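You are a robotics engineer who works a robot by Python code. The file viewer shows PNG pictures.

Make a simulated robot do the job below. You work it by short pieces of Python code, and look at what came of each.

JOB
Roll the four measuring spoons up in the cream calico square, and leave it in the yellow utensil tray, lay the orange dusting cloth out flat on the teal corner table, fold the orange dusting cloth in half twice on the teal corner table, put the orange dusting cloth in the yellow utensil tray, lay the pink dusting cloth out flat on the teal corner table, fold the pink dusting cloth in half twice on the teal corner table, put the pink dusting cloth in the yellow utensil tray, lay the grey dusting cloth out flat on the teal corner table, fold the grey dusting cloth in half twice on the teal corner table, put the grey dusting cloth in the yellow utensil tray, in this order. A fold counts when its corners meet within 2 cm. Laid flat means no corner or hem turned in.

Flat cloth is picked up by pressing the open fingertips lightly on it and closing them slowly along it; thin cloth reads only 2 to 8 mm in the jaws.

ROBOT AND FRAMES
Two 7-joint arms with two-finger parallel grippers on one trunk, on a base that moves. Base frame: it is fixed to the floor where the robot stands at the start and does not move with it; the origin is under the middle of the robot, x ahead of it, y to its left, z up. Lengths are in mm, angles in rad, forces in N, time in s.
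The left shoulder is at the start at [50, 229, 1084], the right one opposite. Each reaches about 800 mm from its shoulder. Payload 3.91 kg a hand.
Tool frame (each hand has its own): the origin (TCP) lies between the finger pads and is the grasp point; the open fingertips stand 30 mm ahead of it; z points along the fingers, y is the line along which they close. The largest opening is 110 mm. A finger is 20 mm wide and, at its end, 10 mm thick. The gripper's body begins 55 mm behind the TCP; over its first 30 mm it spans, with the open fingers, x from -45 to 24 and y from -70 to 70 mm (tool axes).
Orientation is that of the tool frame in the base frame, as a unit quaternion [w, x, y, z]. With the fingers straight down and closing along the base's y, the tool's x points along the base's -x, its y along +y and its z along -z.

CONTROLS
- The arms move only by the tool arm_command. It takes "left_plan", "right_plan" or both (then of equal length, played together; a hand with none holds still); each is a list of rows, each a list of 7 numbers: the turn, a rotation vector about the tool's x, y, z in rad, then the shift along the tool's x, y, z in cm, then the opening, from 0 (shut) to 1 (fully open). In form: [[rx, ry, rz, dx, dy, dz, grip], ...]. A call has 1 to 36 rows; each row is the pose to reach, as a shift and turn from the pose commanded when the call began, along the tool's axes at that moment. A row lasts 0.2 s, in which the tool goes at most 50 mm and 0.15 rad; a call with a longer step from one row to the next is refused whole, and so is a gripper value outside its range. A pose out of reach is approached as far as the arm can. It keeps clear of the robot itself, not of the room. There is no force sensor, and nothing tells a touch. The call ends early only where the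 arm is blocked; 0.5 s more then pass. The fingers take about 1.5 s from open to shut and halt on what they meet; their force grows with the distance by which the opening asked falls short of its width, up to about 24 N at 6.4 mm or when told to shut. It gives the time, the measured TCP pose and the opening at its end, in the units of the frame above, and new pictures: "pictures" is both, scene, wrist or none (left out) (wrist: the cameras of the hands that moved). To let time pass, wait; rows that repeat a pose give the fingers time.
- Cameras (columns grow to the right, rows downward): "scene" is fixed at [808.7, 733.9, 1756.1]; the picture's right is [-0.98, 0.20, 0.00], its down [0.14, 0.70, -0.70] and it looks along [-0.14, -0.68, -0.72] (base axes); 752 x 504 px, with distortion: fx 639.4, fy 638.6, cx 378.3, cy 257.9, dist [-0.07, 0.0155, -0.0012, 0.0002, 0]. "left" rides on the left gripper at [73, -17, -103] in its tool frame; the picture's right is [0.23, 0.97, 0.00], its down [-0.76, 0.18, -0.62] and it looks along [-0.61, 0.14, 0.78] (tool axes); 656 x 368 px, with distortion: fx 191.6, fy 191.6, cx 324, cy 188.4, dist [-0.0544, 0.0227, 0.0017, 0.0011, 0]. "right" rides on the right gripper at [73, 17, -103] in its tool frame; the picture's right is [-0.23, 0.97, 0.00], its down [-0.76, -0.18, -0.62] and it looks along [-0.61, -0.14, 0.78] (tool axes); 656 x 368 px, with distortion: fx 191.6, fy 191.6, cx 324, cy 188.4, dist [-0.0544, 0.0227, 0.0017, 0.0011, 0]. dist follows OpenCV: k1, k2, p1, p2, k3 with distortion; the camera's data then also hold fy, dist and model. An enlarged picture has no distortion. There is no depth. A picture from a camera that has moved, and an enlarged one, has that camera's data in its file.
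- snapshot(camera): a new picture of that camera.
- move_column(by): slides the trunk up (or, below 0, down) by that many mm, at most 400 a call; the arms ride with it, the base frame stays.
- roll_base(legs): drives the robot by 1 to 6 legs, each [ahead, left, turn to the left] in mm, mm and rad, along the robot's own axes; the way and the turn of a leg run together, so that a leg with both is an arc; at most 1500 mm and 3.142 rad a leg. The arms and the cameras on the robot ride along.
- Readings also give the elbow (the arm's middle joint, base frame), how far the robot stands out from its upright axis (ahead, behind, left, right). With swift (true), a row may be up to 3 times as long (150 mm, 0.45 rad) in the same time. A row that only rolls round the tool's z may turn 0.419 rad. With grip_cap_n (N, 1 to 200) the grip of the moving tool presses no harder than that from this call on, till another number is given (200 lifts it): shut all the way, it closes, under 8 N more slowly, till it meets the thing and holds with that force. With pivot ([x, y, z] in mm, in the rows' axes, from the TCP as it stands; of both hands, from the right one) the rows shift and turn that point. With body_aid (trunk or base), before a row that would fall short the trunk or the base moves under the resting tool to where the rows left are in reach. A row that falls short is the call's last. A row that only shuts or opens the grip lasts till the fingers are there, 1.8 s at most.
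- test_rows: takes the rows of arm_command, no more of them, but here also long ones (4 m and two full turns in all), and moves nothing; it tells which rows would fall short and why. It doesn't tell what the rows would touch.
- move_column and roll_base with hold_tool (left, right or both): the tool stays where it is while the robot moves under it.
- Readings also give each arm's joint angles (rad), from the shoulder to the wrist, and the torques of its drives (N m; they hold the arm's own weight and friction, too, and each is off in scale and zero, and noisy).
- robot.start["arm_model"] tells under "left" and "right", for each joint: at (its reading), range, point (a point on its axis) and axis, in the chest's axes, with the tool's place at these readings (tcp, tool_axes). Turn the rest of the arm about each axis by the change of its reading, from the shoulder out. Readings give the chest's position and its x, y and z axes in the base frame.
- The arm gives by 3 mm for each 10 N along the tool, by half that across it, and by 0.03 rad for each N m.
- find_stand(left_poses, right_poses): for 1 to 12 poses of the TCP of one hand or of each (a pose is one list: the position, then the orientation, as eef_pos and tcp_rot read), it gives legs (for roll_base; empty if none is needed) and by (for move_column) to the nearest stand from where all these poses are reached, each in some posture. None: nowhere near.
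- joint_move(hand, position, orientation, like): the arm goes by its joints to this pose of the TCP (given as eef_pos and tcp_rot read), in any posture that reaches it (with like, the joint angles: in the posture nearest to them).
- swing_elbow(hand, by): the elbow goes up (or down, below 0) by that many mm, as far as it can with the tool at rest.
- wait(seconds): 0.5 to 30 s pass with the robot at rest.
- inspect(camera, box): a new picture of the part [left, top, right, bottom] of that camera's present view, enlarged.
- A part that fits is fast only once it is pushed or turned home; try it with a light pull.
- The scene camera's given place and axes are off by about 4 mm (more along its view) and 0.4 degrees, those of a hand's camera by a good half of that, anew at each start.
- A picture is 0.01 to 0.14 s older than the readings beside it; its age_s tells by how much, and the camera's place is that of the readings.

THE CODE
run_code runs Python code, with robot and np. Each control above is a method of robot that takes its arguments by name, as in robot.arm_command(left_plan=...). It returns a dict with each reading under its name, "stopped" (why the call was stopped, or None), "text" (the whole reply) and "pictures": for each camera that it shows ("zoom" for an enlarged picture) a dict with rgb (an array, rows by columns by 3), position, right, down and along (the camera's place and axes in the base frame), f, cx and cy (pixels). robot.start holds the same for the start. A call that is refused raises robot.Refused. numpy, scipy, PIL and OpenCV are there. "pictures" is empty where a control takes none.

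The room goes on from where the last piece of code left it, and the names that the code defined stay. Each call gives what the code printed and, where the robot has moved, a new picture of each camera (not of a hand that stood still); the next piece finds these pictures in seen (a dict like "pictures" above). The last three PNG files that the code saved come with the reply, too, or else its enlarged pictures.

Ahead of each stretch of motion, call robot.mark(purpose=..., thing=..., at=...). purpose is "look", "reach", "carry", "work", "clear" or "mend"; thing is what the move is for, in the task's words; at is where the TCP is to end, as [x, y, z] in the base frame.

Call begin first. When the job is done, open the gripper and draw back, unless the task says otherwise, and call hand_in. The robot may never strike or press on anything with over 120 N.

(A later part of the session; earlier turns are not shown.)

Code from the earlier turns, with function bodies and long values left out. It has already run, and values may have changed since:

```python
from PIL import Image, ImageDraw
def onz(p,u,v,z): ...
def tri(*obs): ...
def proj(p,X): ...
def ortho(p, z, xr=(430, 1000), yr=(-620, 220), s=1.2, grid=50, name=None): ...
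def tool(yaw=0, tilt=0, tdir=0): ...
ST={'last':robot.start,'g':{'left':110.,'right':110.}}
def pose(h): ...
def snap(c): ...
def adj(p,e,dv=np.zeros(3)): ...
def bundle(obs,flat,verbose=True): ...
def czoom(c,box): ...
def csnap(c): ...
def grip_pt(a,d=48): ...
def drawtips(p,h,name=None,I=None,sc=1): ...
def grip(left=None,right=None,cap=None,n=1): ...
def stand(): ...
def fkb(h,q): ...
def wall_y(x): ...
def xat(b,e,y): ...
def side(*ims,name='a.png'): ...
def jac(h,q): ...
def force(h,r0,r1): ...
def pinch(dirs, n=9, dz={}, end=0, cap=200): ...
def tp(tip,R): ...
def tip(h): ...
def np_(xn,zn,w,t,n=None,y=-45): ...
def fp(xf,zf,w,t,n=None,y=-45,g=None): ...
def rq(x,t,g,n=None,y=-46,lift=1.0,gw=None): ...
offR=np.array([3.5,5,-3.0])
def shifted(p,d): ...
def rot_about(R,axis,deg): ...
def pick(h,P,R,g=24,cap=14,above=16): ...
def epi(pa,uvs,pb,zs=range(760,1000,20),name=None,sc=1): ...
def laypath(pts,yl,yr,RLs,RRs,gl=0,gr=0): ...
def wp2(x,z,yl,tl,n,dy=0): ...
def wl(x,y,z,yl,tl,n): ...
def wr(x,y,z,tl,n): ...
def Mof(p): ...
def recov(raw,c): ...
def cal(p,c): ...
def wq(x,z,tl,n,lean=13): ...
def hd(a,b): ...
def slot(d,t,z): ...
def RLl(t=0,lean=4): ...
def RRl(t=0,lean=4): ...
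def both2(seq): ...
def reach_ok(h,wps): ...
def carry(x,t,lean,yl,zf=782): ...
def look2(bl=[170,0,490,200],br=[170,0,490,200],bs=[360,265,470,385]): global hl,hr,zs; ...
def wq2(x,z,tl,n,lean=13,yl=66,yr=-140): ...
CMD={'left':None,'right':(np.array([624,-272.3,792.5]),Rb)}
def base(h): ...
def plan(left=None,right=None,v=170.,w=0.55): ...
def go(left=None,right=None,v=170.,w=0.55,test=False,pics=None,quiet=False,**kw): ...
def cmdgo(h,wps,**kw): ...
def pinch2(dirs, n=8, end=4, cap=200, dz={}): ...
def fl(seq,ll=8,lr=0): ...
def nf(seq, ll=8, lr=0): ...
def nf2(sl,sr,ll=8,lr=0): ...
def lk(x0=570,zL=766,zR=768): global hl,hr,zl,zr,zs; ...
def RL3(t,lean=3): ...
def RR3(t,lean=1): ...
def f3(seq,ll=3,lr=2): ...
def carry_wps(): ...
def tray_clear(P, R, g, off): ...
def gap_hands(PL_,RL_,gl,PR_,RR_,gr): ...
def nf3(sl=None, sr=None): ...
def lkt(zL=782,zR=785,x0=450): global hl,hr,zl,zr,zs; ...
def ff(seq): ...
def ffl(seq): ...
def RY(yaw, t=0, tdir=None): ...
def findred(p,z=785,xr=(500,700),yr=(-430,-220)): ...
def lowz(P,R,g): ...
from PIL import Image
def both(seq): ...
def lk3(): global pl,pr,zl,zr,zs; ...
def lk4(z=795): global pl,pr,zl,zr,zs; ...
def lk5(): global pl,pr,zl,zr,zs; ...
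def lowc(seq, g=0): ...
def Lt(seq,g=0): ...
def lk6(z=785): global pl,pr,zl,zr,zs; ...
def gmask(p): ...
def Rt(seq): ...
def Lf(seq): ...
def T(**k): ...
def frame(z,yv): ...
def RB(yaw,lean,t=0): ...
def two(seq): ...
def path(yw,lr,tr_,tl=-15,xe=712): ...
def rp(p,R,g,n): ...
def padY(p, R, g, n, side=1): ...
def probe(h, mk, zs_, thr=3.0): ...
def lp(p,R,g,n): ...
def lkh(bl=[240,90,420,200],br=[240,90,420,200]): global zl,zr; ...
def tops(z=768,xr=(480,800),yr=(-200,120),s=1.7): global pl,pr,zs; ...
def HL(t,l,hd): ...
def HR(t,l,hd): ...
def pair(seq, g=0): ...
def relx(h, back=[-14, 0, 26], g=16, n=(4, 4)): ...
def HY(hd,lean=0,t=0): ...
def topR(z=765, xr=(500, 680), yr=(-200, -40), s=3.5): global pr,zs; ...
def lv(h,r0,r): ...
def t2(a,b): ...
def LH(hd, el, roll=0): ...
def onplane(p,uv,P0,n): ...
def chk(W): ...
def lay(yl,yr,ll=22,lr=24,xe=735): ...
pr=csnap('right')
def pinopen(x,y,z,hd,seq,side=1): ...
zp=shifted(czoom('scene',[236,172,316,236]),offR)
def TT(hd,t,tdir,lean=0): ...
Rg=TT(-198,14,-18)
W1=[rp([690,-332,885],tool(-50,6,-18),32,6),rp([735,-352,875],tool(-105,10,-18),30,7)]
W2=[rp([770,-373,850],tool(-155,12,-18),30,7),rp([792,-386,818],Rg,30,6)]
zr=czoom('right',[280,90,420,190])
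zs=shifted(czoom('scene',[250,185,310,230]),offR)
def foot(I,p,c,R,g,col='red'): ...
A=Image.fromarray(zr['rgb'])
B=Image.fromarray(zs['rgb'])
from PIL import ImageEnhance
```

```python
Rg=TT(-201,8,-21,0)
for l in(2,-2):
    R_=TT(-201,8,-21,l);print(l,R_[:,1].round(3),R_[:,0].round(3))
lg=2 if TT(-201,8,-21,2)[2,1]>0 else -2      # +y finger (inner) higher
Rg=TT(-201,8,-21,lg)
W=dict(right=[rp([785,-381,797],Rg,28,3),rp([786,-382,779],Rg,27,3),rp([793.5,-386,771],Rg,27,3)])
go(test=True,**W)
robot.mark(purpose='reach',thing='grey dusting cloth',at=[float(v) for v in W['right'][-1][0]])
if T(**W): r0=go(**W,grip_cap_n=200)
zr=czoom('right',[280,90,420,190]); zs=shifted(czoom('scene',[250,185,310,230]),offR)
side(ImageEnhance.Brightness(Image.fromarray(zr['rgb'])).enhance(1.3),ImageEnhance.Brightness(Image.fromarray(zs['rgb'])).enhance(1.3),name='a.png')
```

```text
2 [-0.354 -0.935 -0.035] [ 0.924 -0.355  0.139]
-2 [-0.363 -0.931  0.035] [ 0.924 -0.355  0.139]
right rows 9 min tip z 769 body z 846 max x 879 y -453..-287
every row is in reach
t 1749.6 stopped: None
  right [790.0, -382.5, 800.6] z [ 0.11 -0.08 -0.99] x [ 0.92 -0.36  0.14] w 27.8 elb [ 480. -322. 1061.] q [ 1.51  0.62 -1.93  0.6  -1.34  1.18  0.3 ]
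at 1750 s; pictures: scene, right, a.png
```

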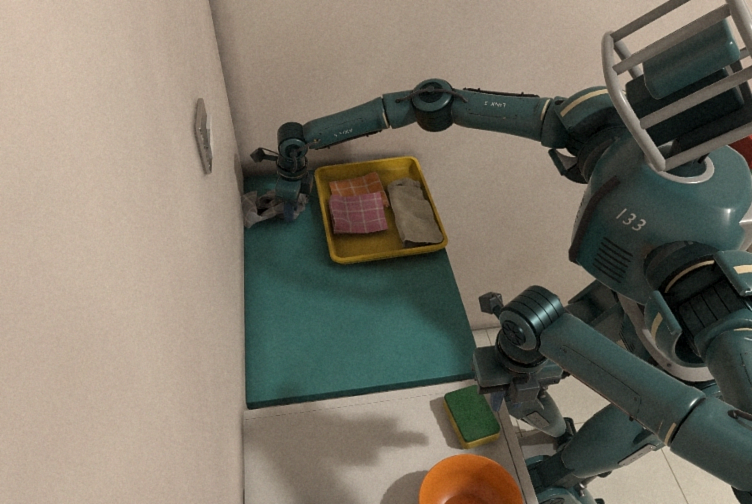

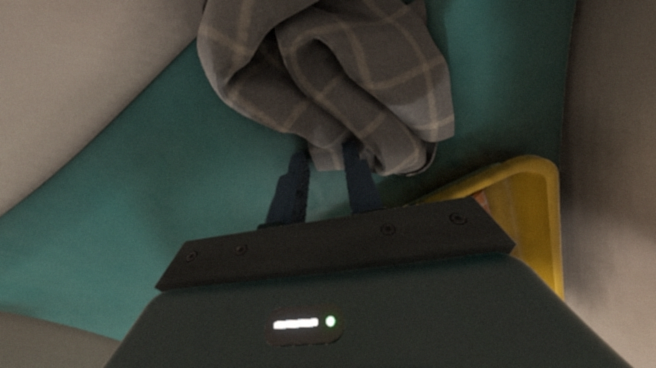

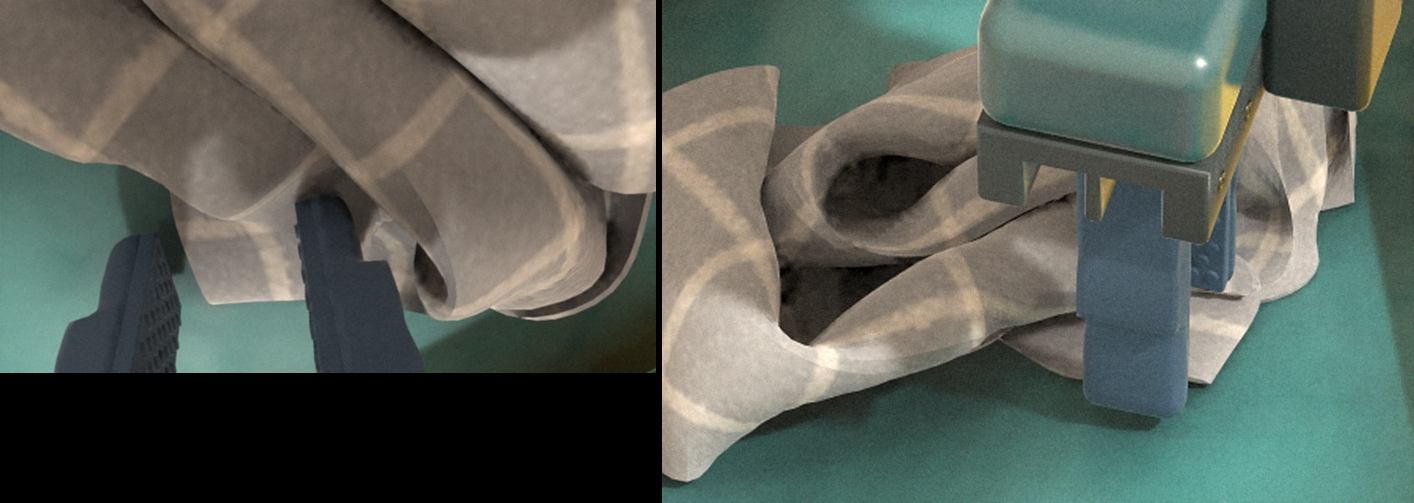

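```python
for uv in[(172,200),(190,255),(210,303),(300,300)]: print(uv,onz(zr,*uv,766.5).round(1))
for uv in[(1213-662,384),(1080-662,378),(1002-662,338),(1260-662,292)]: print(uv,onz(zs,*uv,766.5).round(1))
print(tri((zr,210,303),(zs,1213-662,384)))
print(tip('right'),CMD['right'][0]+30*CMD['right'][1][:,2])
```

```text
(172, 200) [ 811.1 -379.4  766.5]
(190, 255) [ 798.8 -375.2  766.5]
(210, 303) [ 786.6 -372.1  766.5]
(300, 300) [ 775.5 -389.7  766.5]
(551, 384) [ 780.8 -366.8  766.5]
(418, 378) [ 807.5 -374.3  766.5]
(340, 338) [ 822.1 -389.9  766.5]
(598, 292) [ 767.9 -393.3  766.5]
(array([ 782.66418616, -370.94804818,  761.78267737]), [2.1, 2.1])
[ 793.44590807 -384.90776509  770.89598706] [ 793.5 -386.   771. ]
at 1750 s; pictures: none, as the robot has not moved
```

```python
def RG(l,t=7): return TT(-198,t,-18,-l)
pin=np.array([794.0,-377.8])
W=dict(right=[rp([793,-383,791],RG(3),26,3),padY([792,-374,798],RG(5),12,3),padY([791,-374.5,790],RG(5),1,3),padY([pin[0]-1,pin[1]+1,772],RG(5),1,3),padY([*pin,768.5],RG(5),1,2)])
go(test=True,**W)
robot.mark(purpose='mend',thing='grey dusting cloth',at=[float(v) for v in W['right'][-1][0]])
if T(**W): r0=go(**W,grip_cap_n=200)
def lk2(br=[280,90,420,190],bs=[250,185,310,230],k=1.3):
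    global zr,zs
    zr=czoom('right',br); zs=shifted(czoom('scene',bs),offR)
    side(ImageEnhance.Brightness(Image.fromarray(zr['rgb'])).enhance(k),ImageEnhance.Brightness(Image.fromarray(zs['rgb'])).enhance(k),name='a.png')
lk2()
```

```text
right rows 14 min tip z 766 body z 841 max x 883 y -452..-276
every row is in reach
t 1753.0 stopped: None
  right [791.0, -373.4, 797.8] z [ 0.09 -0.12 -0.99] x [ 0.94 -0.31  0.12] w 0.0 elb [ 486. -313. 1060.] q [ 1.51  0.59 -1.95  0.6  -1.38  1.21  0.3 ]
at 1753 s; pictures: scene, right, a.png
```

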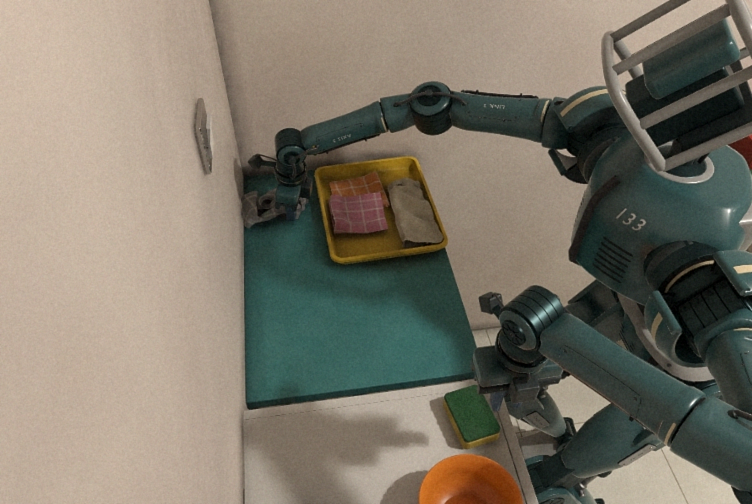

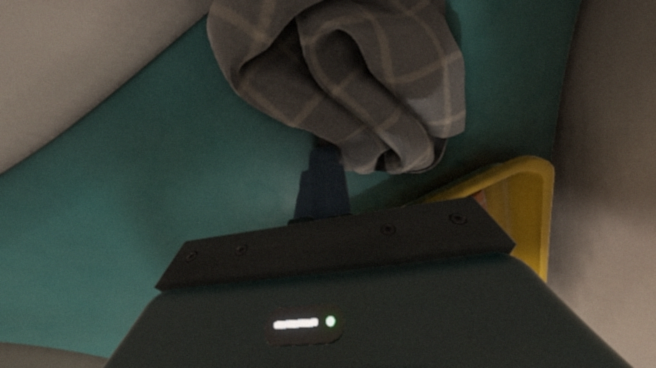

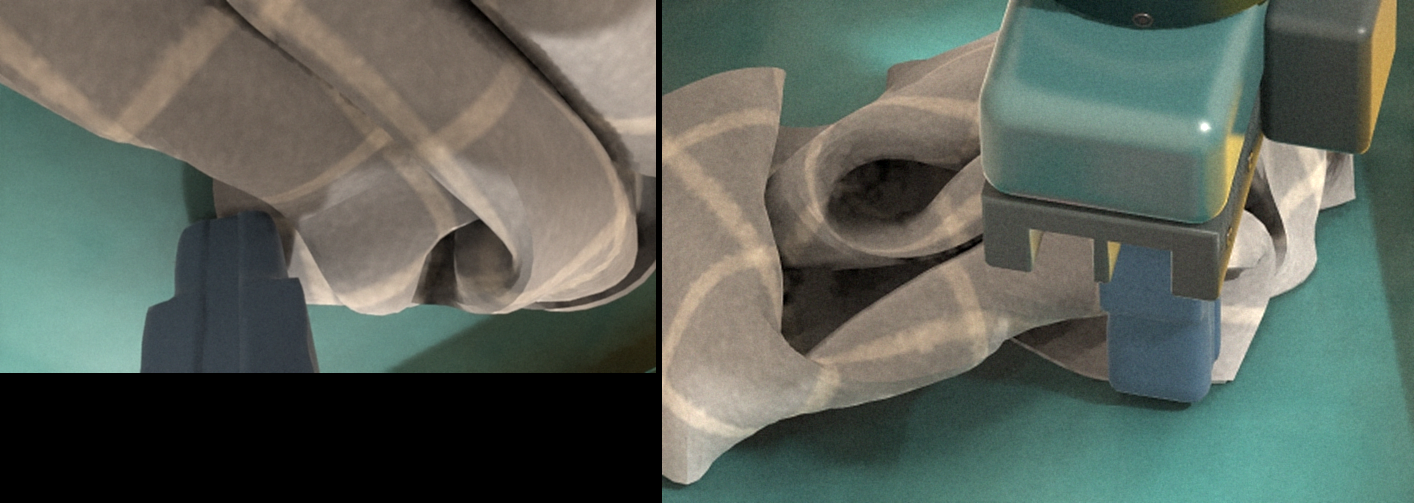

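```python
e_=np.array([0.958,-0.286,0]);n_=np.array([-0.286,-0.958,0])
E1=onz(zr,215,200,766.5);t_=tip('right');print(E1.round(1),t_.round(1),'pad inside edge by',(t_-E1)@n_)
P,R=pose('right');print(proj(zr,[t_+10*R[:,0],t_+10*R[:,0]+10*R[:,1],t_+10*R[:,0]-10*R[:,1]]))
```

```text
[ 806.8 -379.1  766.5] [ 793.6 -377.   768.1] pad inside edge by 1.7565167735965828
[[229.0073597  216.52700697]
 [276.06722542 206.47045466]
 [182.89477743 226.38112765]]
at 1753 s; pictures: none, as the robot has not moved
```

```python
pin=np.array([793.6,-380.0])
robot.mark(purpose='work',thing='grey dusting cloth',at=[793.6,-390,792])
r=go(right=[padY([*pin,766.5],RG(5),1,1),padY([*pin,762.5],RG(5),1,2)],quiet=True,grip_cap_n=200);lv('right',r0,r)
f=force('right',r0,r)[2]
zp=762.5 if f>4 else 761
r=go(right=[padY([*pin,zp],RG(5.5),14,4),padY([*pin,zp],RG(4),26,4)],quiet=True);lv('right',r0,r)
lk2()
```

```text
lean 5.00 centre z 766.04  +y finger 766.31  -y finger 765.78  F 10.8
  lean 3.71 centre z 765.90  +y finger 766.94  -y finger 764.86  F 8.3
at 1756 s; pictures: scene, right, a.png
```

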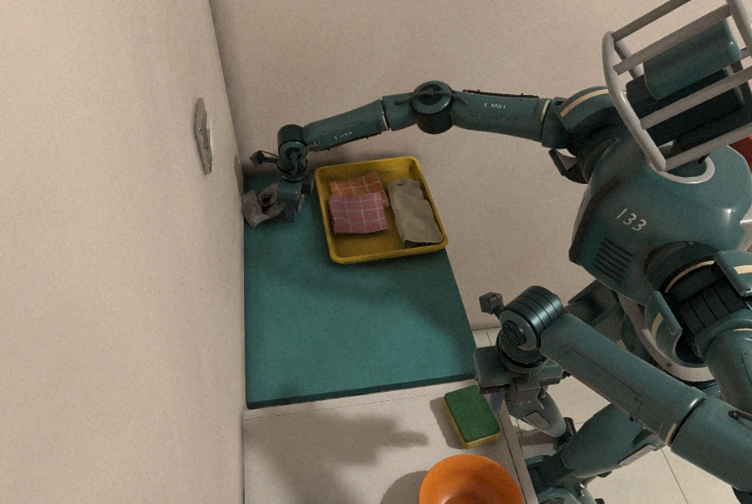

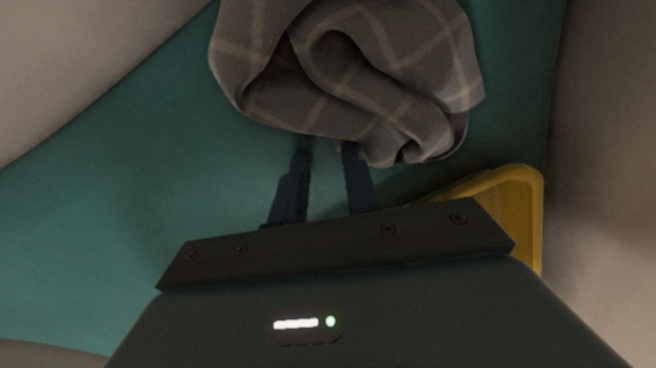

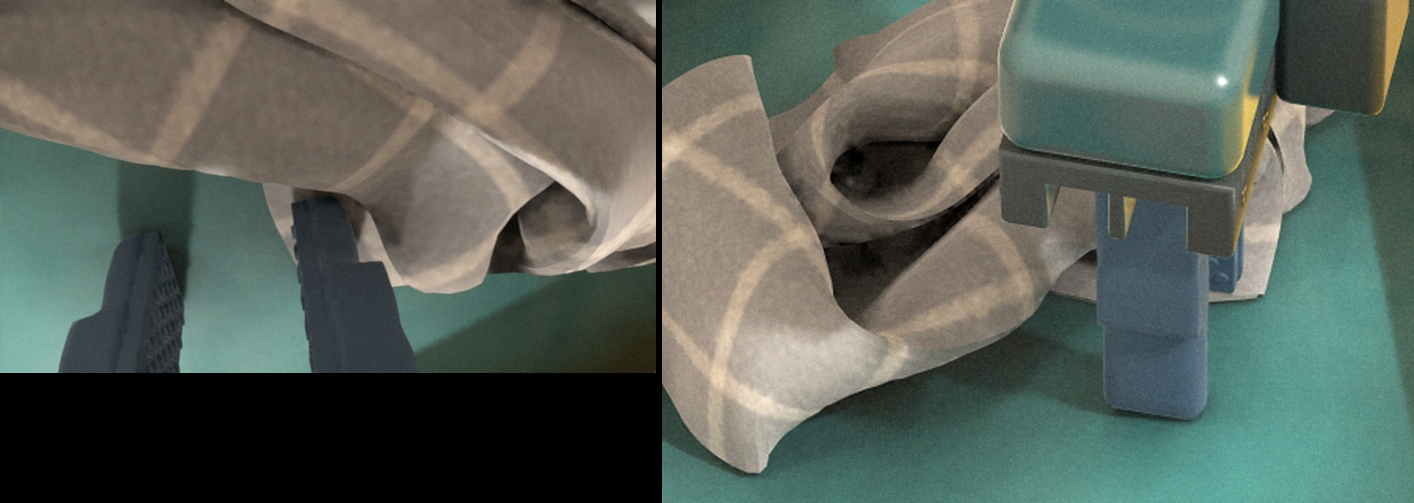

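```python
P,R=CMD['right'];pi_=P+30*R[:,2]+R[:,1]*13;print(pi_.round(1))
a=pi_[:2]
W=dict(right=[padY([*a,764.0],RG(-1.5,5),26,2,-1),padY([a[0]-6,a[1]+30,764.0],RG(-1.5,4),26,4,-1),padY([a[0]-12,a[1]+66,764.0],RG(-1.5,4),26,5,-1)])
go(test=True,**W)
robot.mark(purpose='mend',thing='grey dusting cloth',at=[float(v) for v in W['right'][-1][0]])
if T(**W): r=go(**W,grip_cap_n=200);lv('right',r0,r)
lk2(bs=[250,185,320,240])
```

```text
[ 785.4 -404.6  764.3]
right rows 11 min tip z 762 body z 842 max x 878 y -466..-246
every row is in reach
t 1758.1 stopped: None
  right [775.7, -325.6, 797.0] z [ 0.07  0.   -1.  ] x [ 0.95 -0.31  0.07] w 26.0 elb [ 473. -332. 1071.] q [ 1.54  0.66 -1.95  0.83 -1.32  1.19  0.4 ]
  lean -1.34 centre z 767.08  +y finger 766.71  -y finger 767.46  F 6.2
at 1758 s; pictures: scene, right, a.png
```

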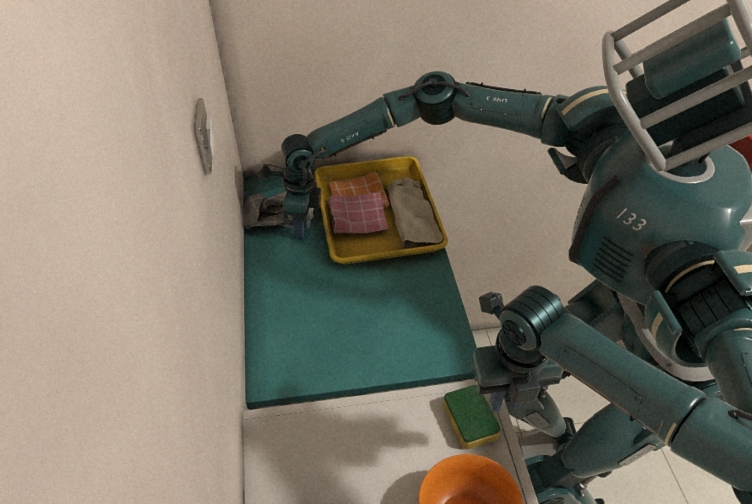

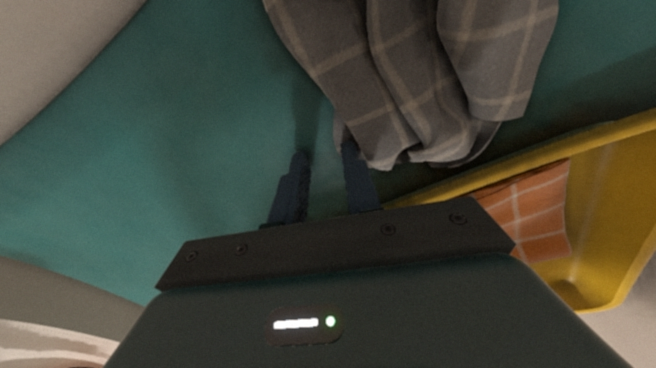

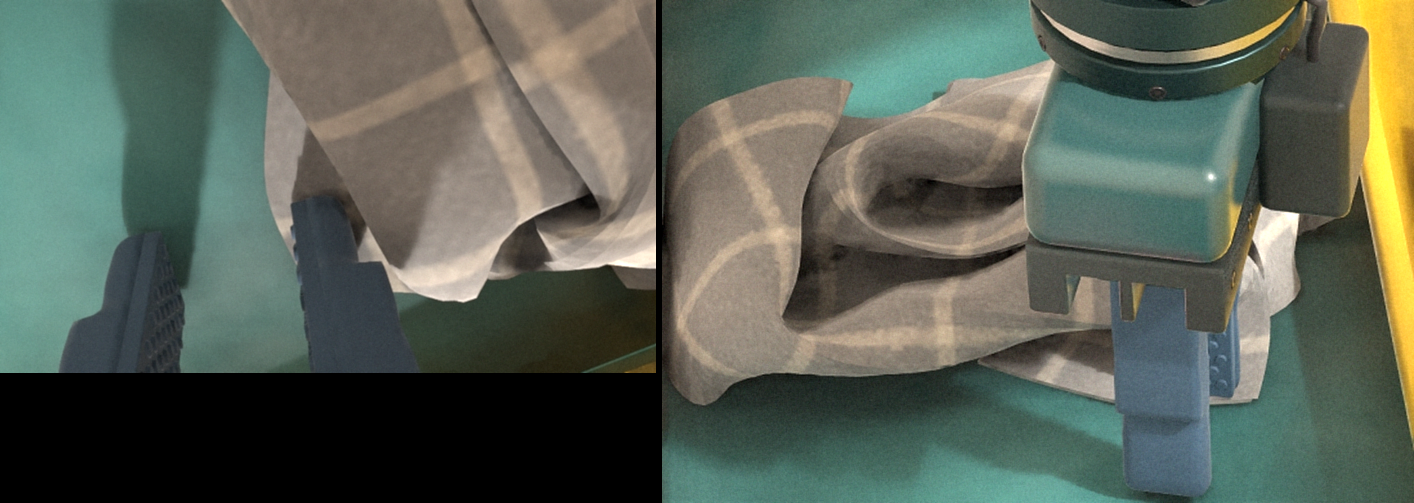

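```python
topR(766,(720,900),(-480,-300),3.6)
zr=czoom('right',[400,0,600,190]); 
ImageEnhance.Brightness(Image.fromarray(zr['rgb'])).enhance(1.2).save('b.png')
zl=czoom('left',[200,0,456,184]);Image.fromarray(csnap('left')['rgb']).save('c.png')
```

```text
at 1758 s; pictures: a.png, b.png, c.png
```

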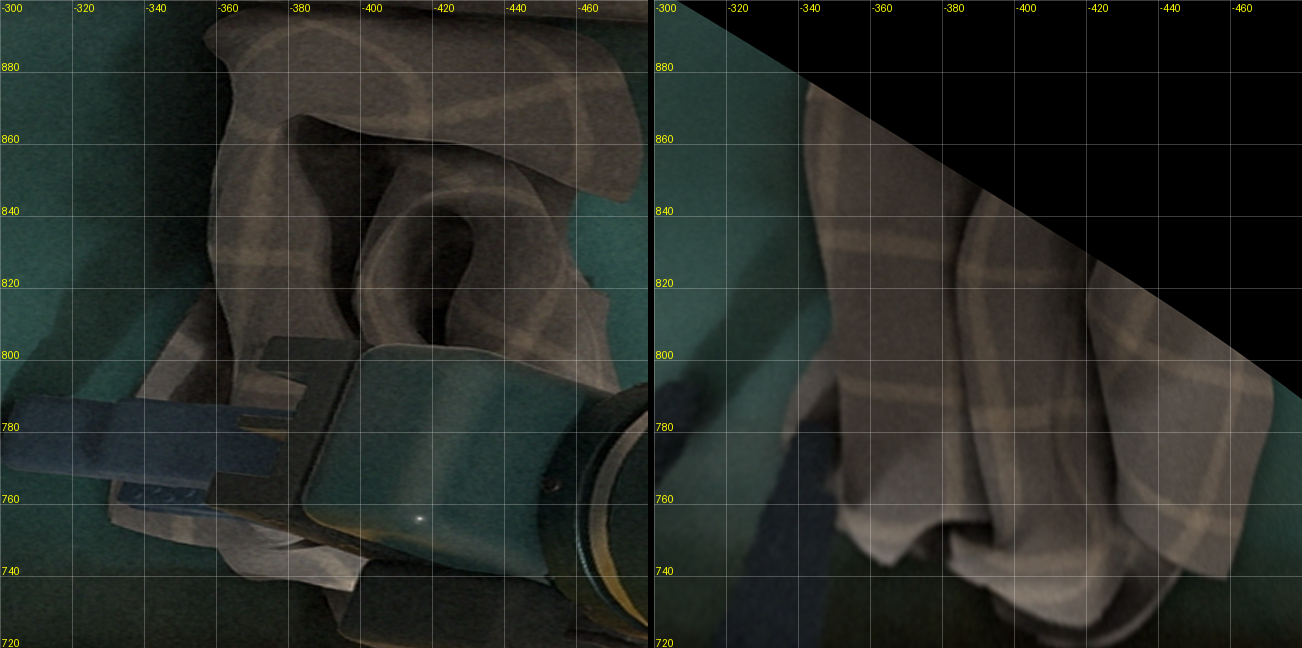

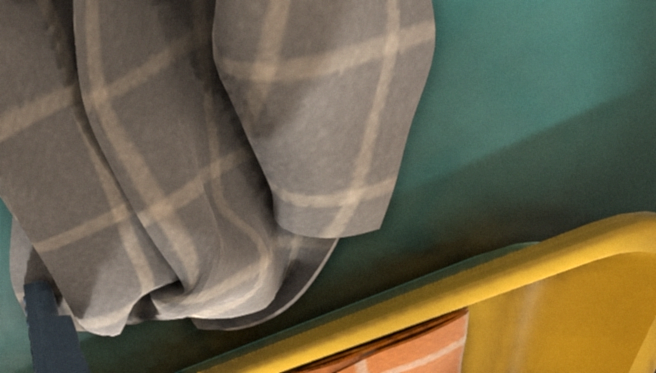

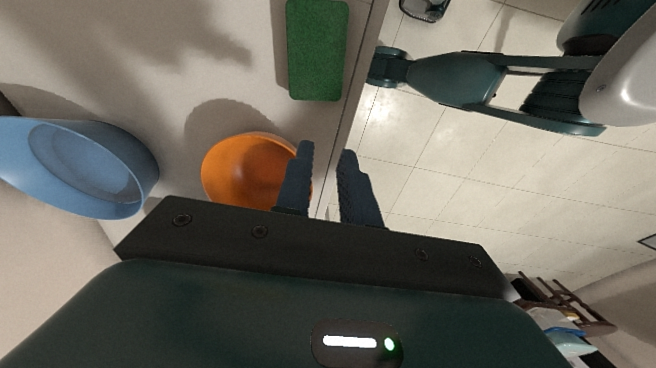

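```python
def RG(l,t=2,yw=-186): return TT(yw,t,yw+180,-l)
P,R=CMD['right'];t0=P+30*R[:,2]
pin=np.array([771.0,-339.5])
W=dict(right=[rp([t0[0],t0[1]+1,777],RG(1,3,-195),22,2),padY([772,-328,784],RG(6,2,-190),9,3),padY([pin[0],pin[1]+3,781],RG(10),0,3)])
go(test=True,**W)
robot.mark(purpose='mend',thing='grey dusting cloth',at=[float(v) for v in W['right'][-1][0]])
if T(**W): r0=go(**W,grip_cap_n=200)
lk2(bs=[255,195,325,245])
ortho(zr,766.5,(740,820),(-380,-310),7,grid=10).save('b.png')
```

```text
right rows 8 min tip z 770 body z 851 max x 871 y -399..-235
every row is in reach
t 1760.1 stopped: None
  right [771.3, -330.0, 810.2] z [ 0.01 -0.17 -0.99] x [ 0.99 -0.11  0.03] w 0.0 elb [ 482. -321. 1084.] q [ 1.6   0.61 -2.02  0.86 -1.44  1.28  0.31]
at 1760 s; pictures: scene, right, a.png, b.png
```

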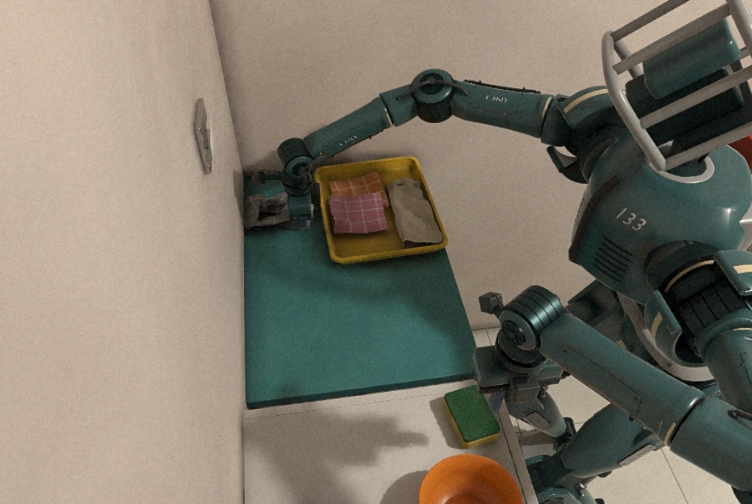

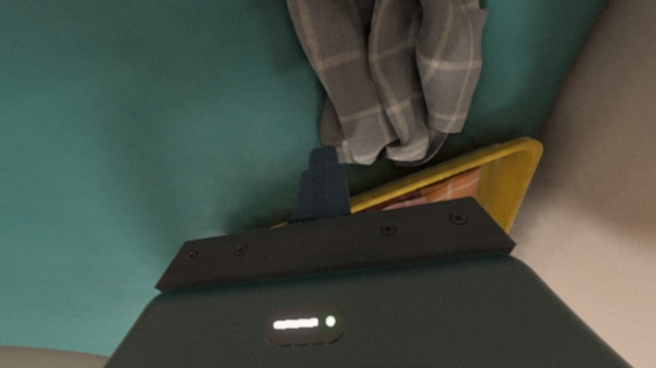

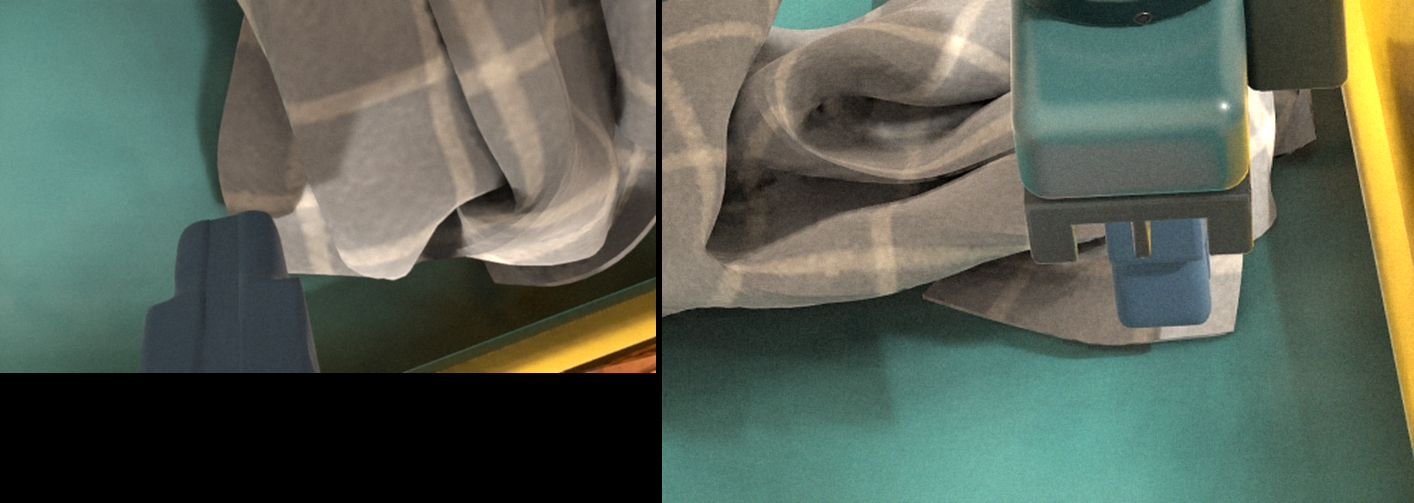

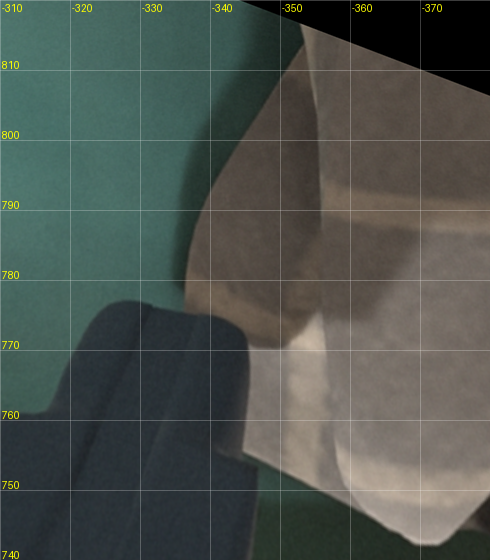

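```python
pin=np.array([771.5,-344.5])
robot.mark(purpose='work',thing='grey dusting cloth',at=[771,-350,795])
r=go(right=[padY([pin[0],pin[1]+1.5,774],RG(10),0,2),padY([*pin,768],RG(10),0,2),padY([*pin,764.0],RG(10),0,2)],quiet=True,grip_cap_n=200);lv('right',r0,r)
lk2(bs=[255,195,325,245]);print(tip('right'))
```

```text
lean 9.78 centre z 766.25  +y finger 766.76  -y finger 765.74  F 6.4
[ 771.47268869 -343.26756999  766.25076442]
at 1761 s; pictures: scene, right, a.png
```

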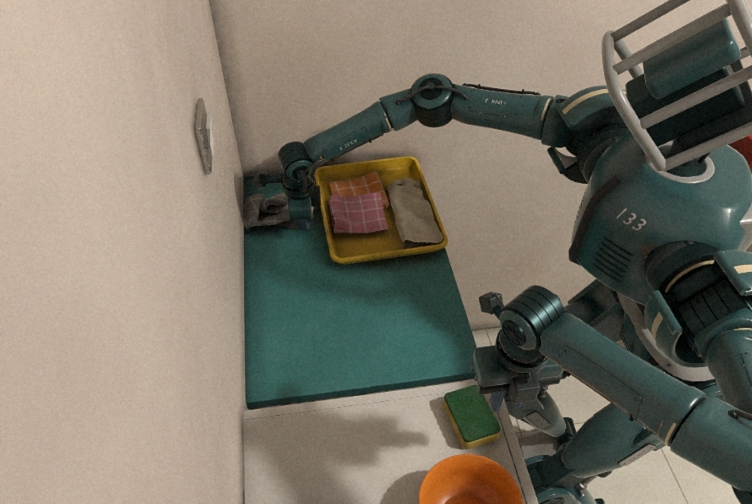

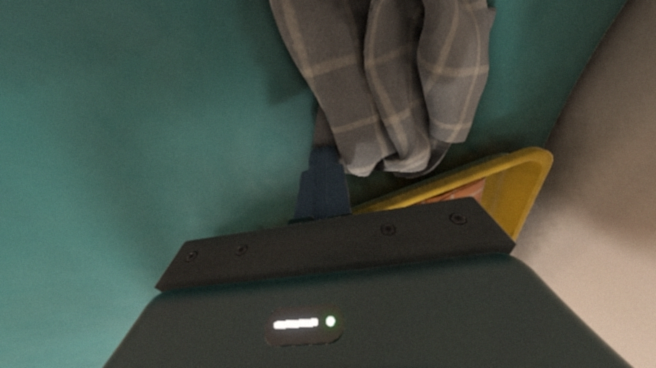

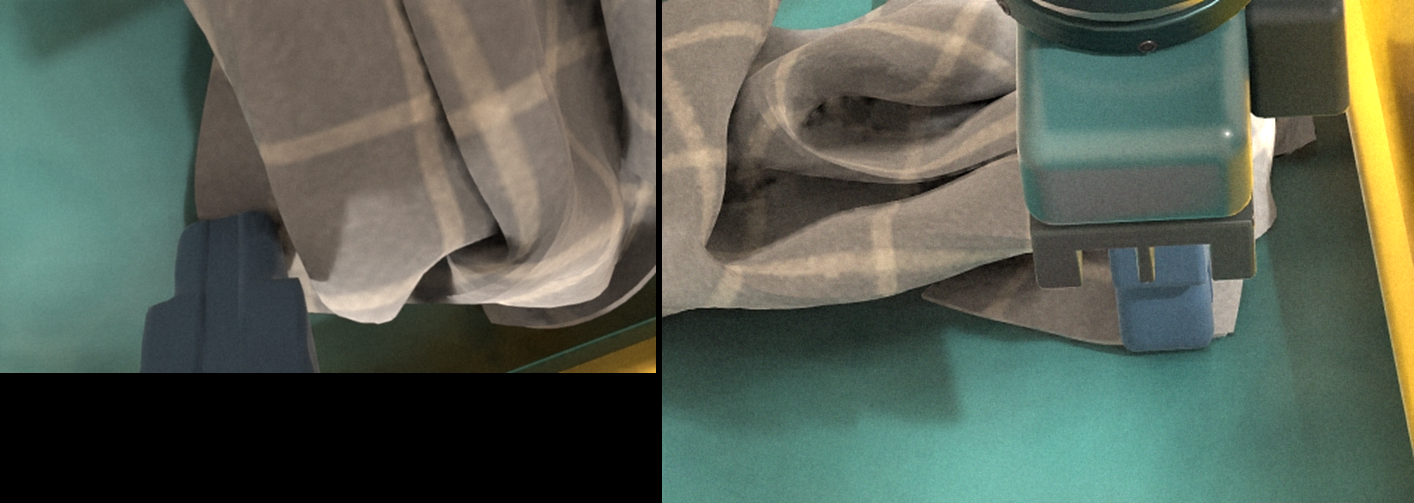

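```python
r=go(right=[padY([*pin,763.4],RG(10),8,3),padY([*pin,763.2],RG(8),20,3),padY([*pin,763.2],RG(6),31,3)],quiet=True,grip_cap_n=200);lv('right',r0,r)
lk2(bs=[255,195,325,245]);print(tip('right'))
```

```text
lean 6.19 centre z 767.80  +y finger 769.78  -y finger 765.81  F 7.3
[ 770.37537576 -357.84184732  767.79679801]
at 1764 s; pictures: scene, right, a.png
```

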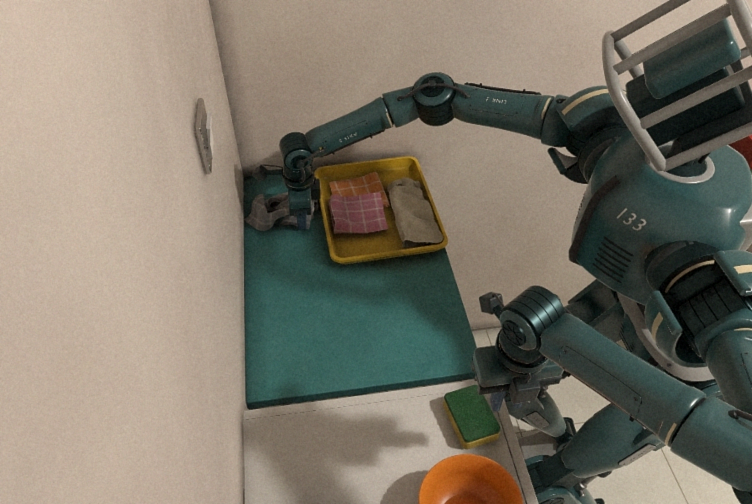

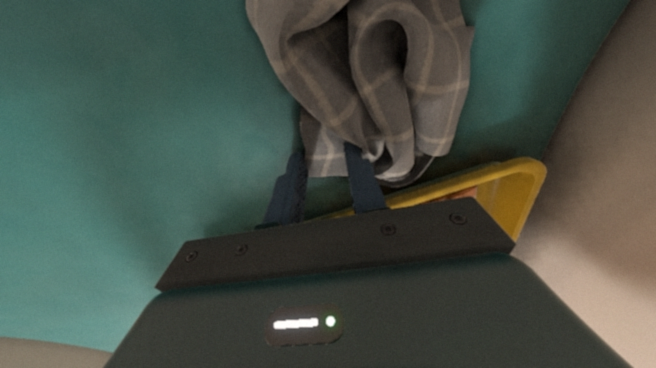

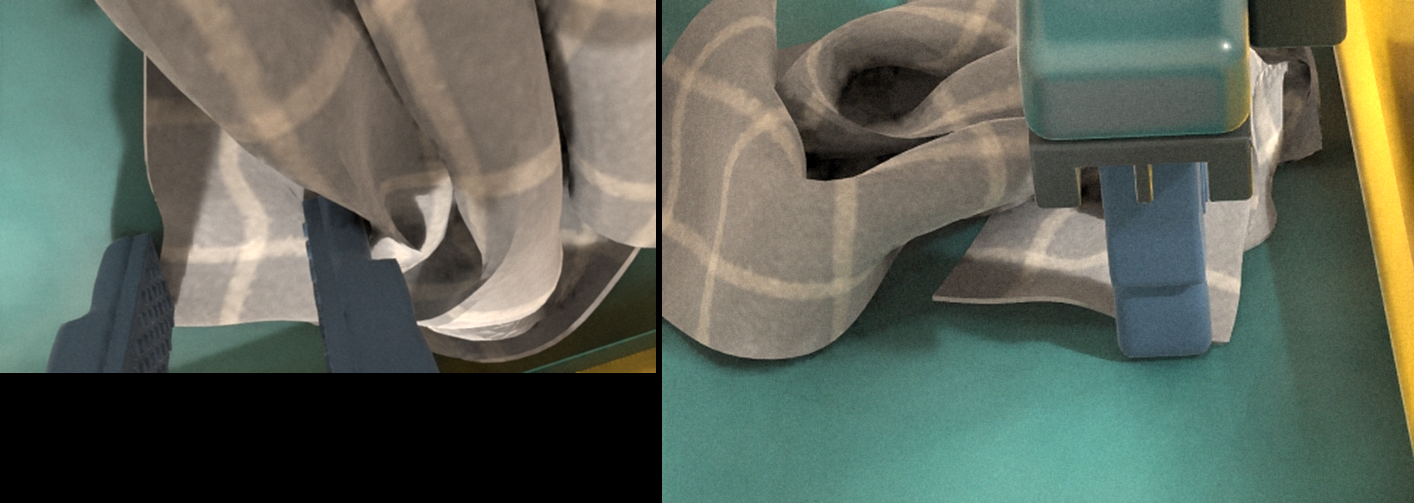

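```python
robot.mark(purpose='reach',thing='grey dusting cloth',at=[771,-356,795])
r=go(right=[padY([771.5,-343.5,763.0],RG(4),28,2),padY([771.5,-343.2,762.0],RG(1.2),27,3)],quiet=True,grip_cap_n=200);lv('right',r0,r)
lk2(bs=[255,195,325,245]);print(tip('right'))
```

```text
lean 1.49 centre z 767.53  +y finger 767.97  -y finger 767.10  F 11.7
[ 770.53115059 -356.4991057   767.53121061]
at 1765 s; pictures: scene, right, a.png
```

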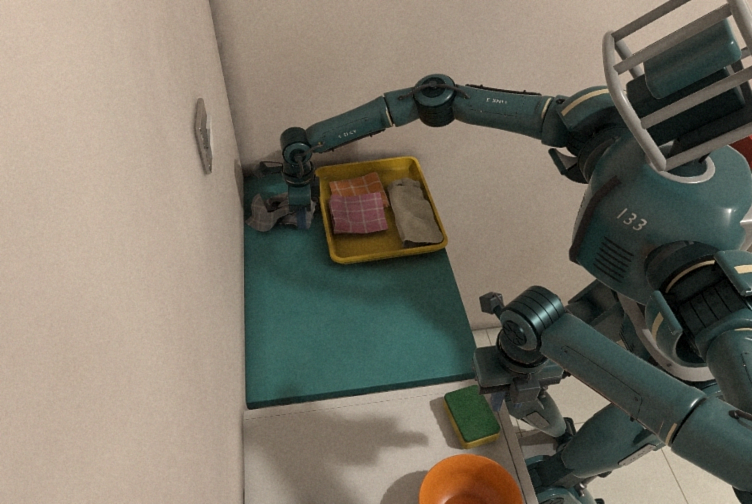

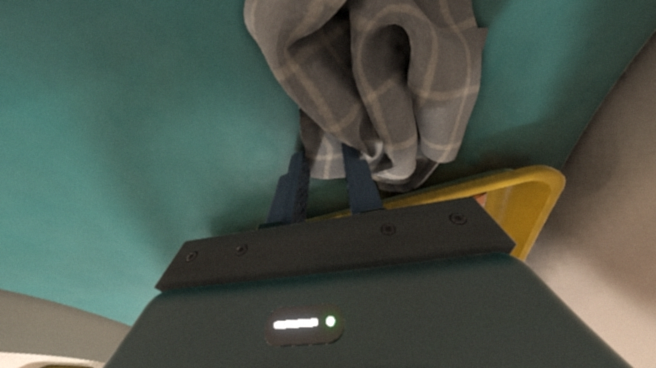

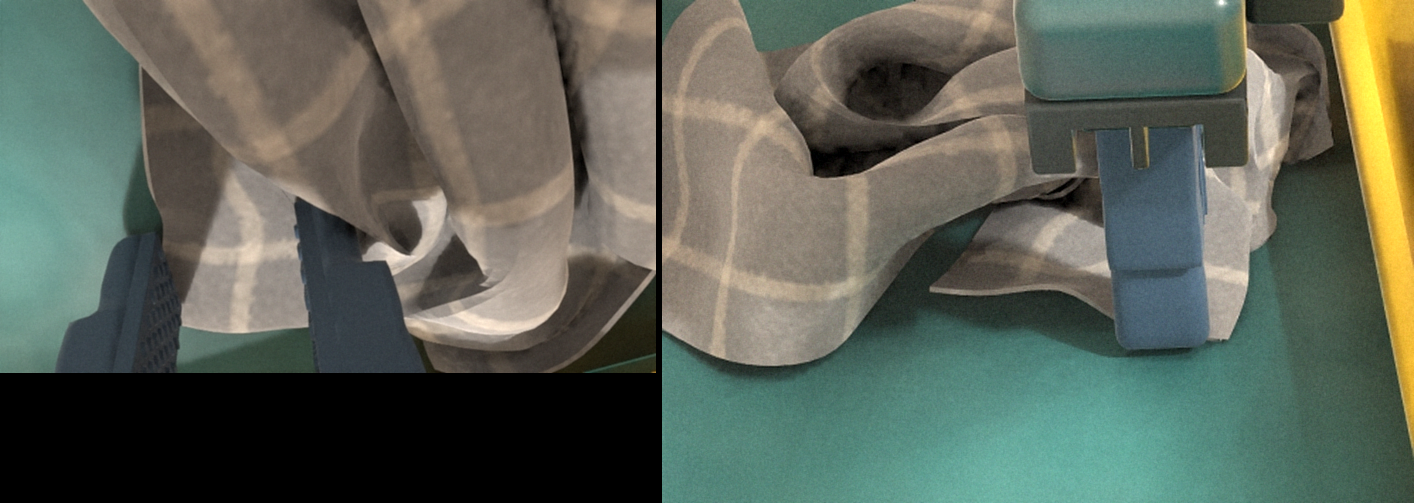

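```python
r=go(right=[padY([771.5,-343.2,761.2],RG(4),27,2)],quiet=True,grip_cap_n=200);lv('right',r0,r)
W=dict(right=[padY([771.5,-343.2,761.4],RG(5),17,4),padY([771.5,-343.2,761.8],RG(5),3,5),padY([771.5,-343.2,761.8],RG(5),3,1)])
r=go(**W,grip_cap_n=8);lv('right',r0,r)
lk2(bs=[255,195,325,245]);print(tip('right'))
```

```text
lean 4.01 centre z 767.00  +y finger 768.17  -y finger 765.82  F 12.0
t 1768.6 stopped: None
  right [771.3, -340.9, 796.2] z [ 0.03 -0.09 -1.  ] x [ 0.99 -0.11  0.04] w 3.0 elb [ 478. -325. 1070.] q [ 1.54  0.63 -1.97  0.79 -1.39  1.24  0.21]
  lean 5.05 centre z 766.34  +y finger 766.73  -y finger 765.94  F 9.6
[ 772.1119647  -343.64592026  766.33696875]
at 1769 s; pictures: scene, right, a.png
```

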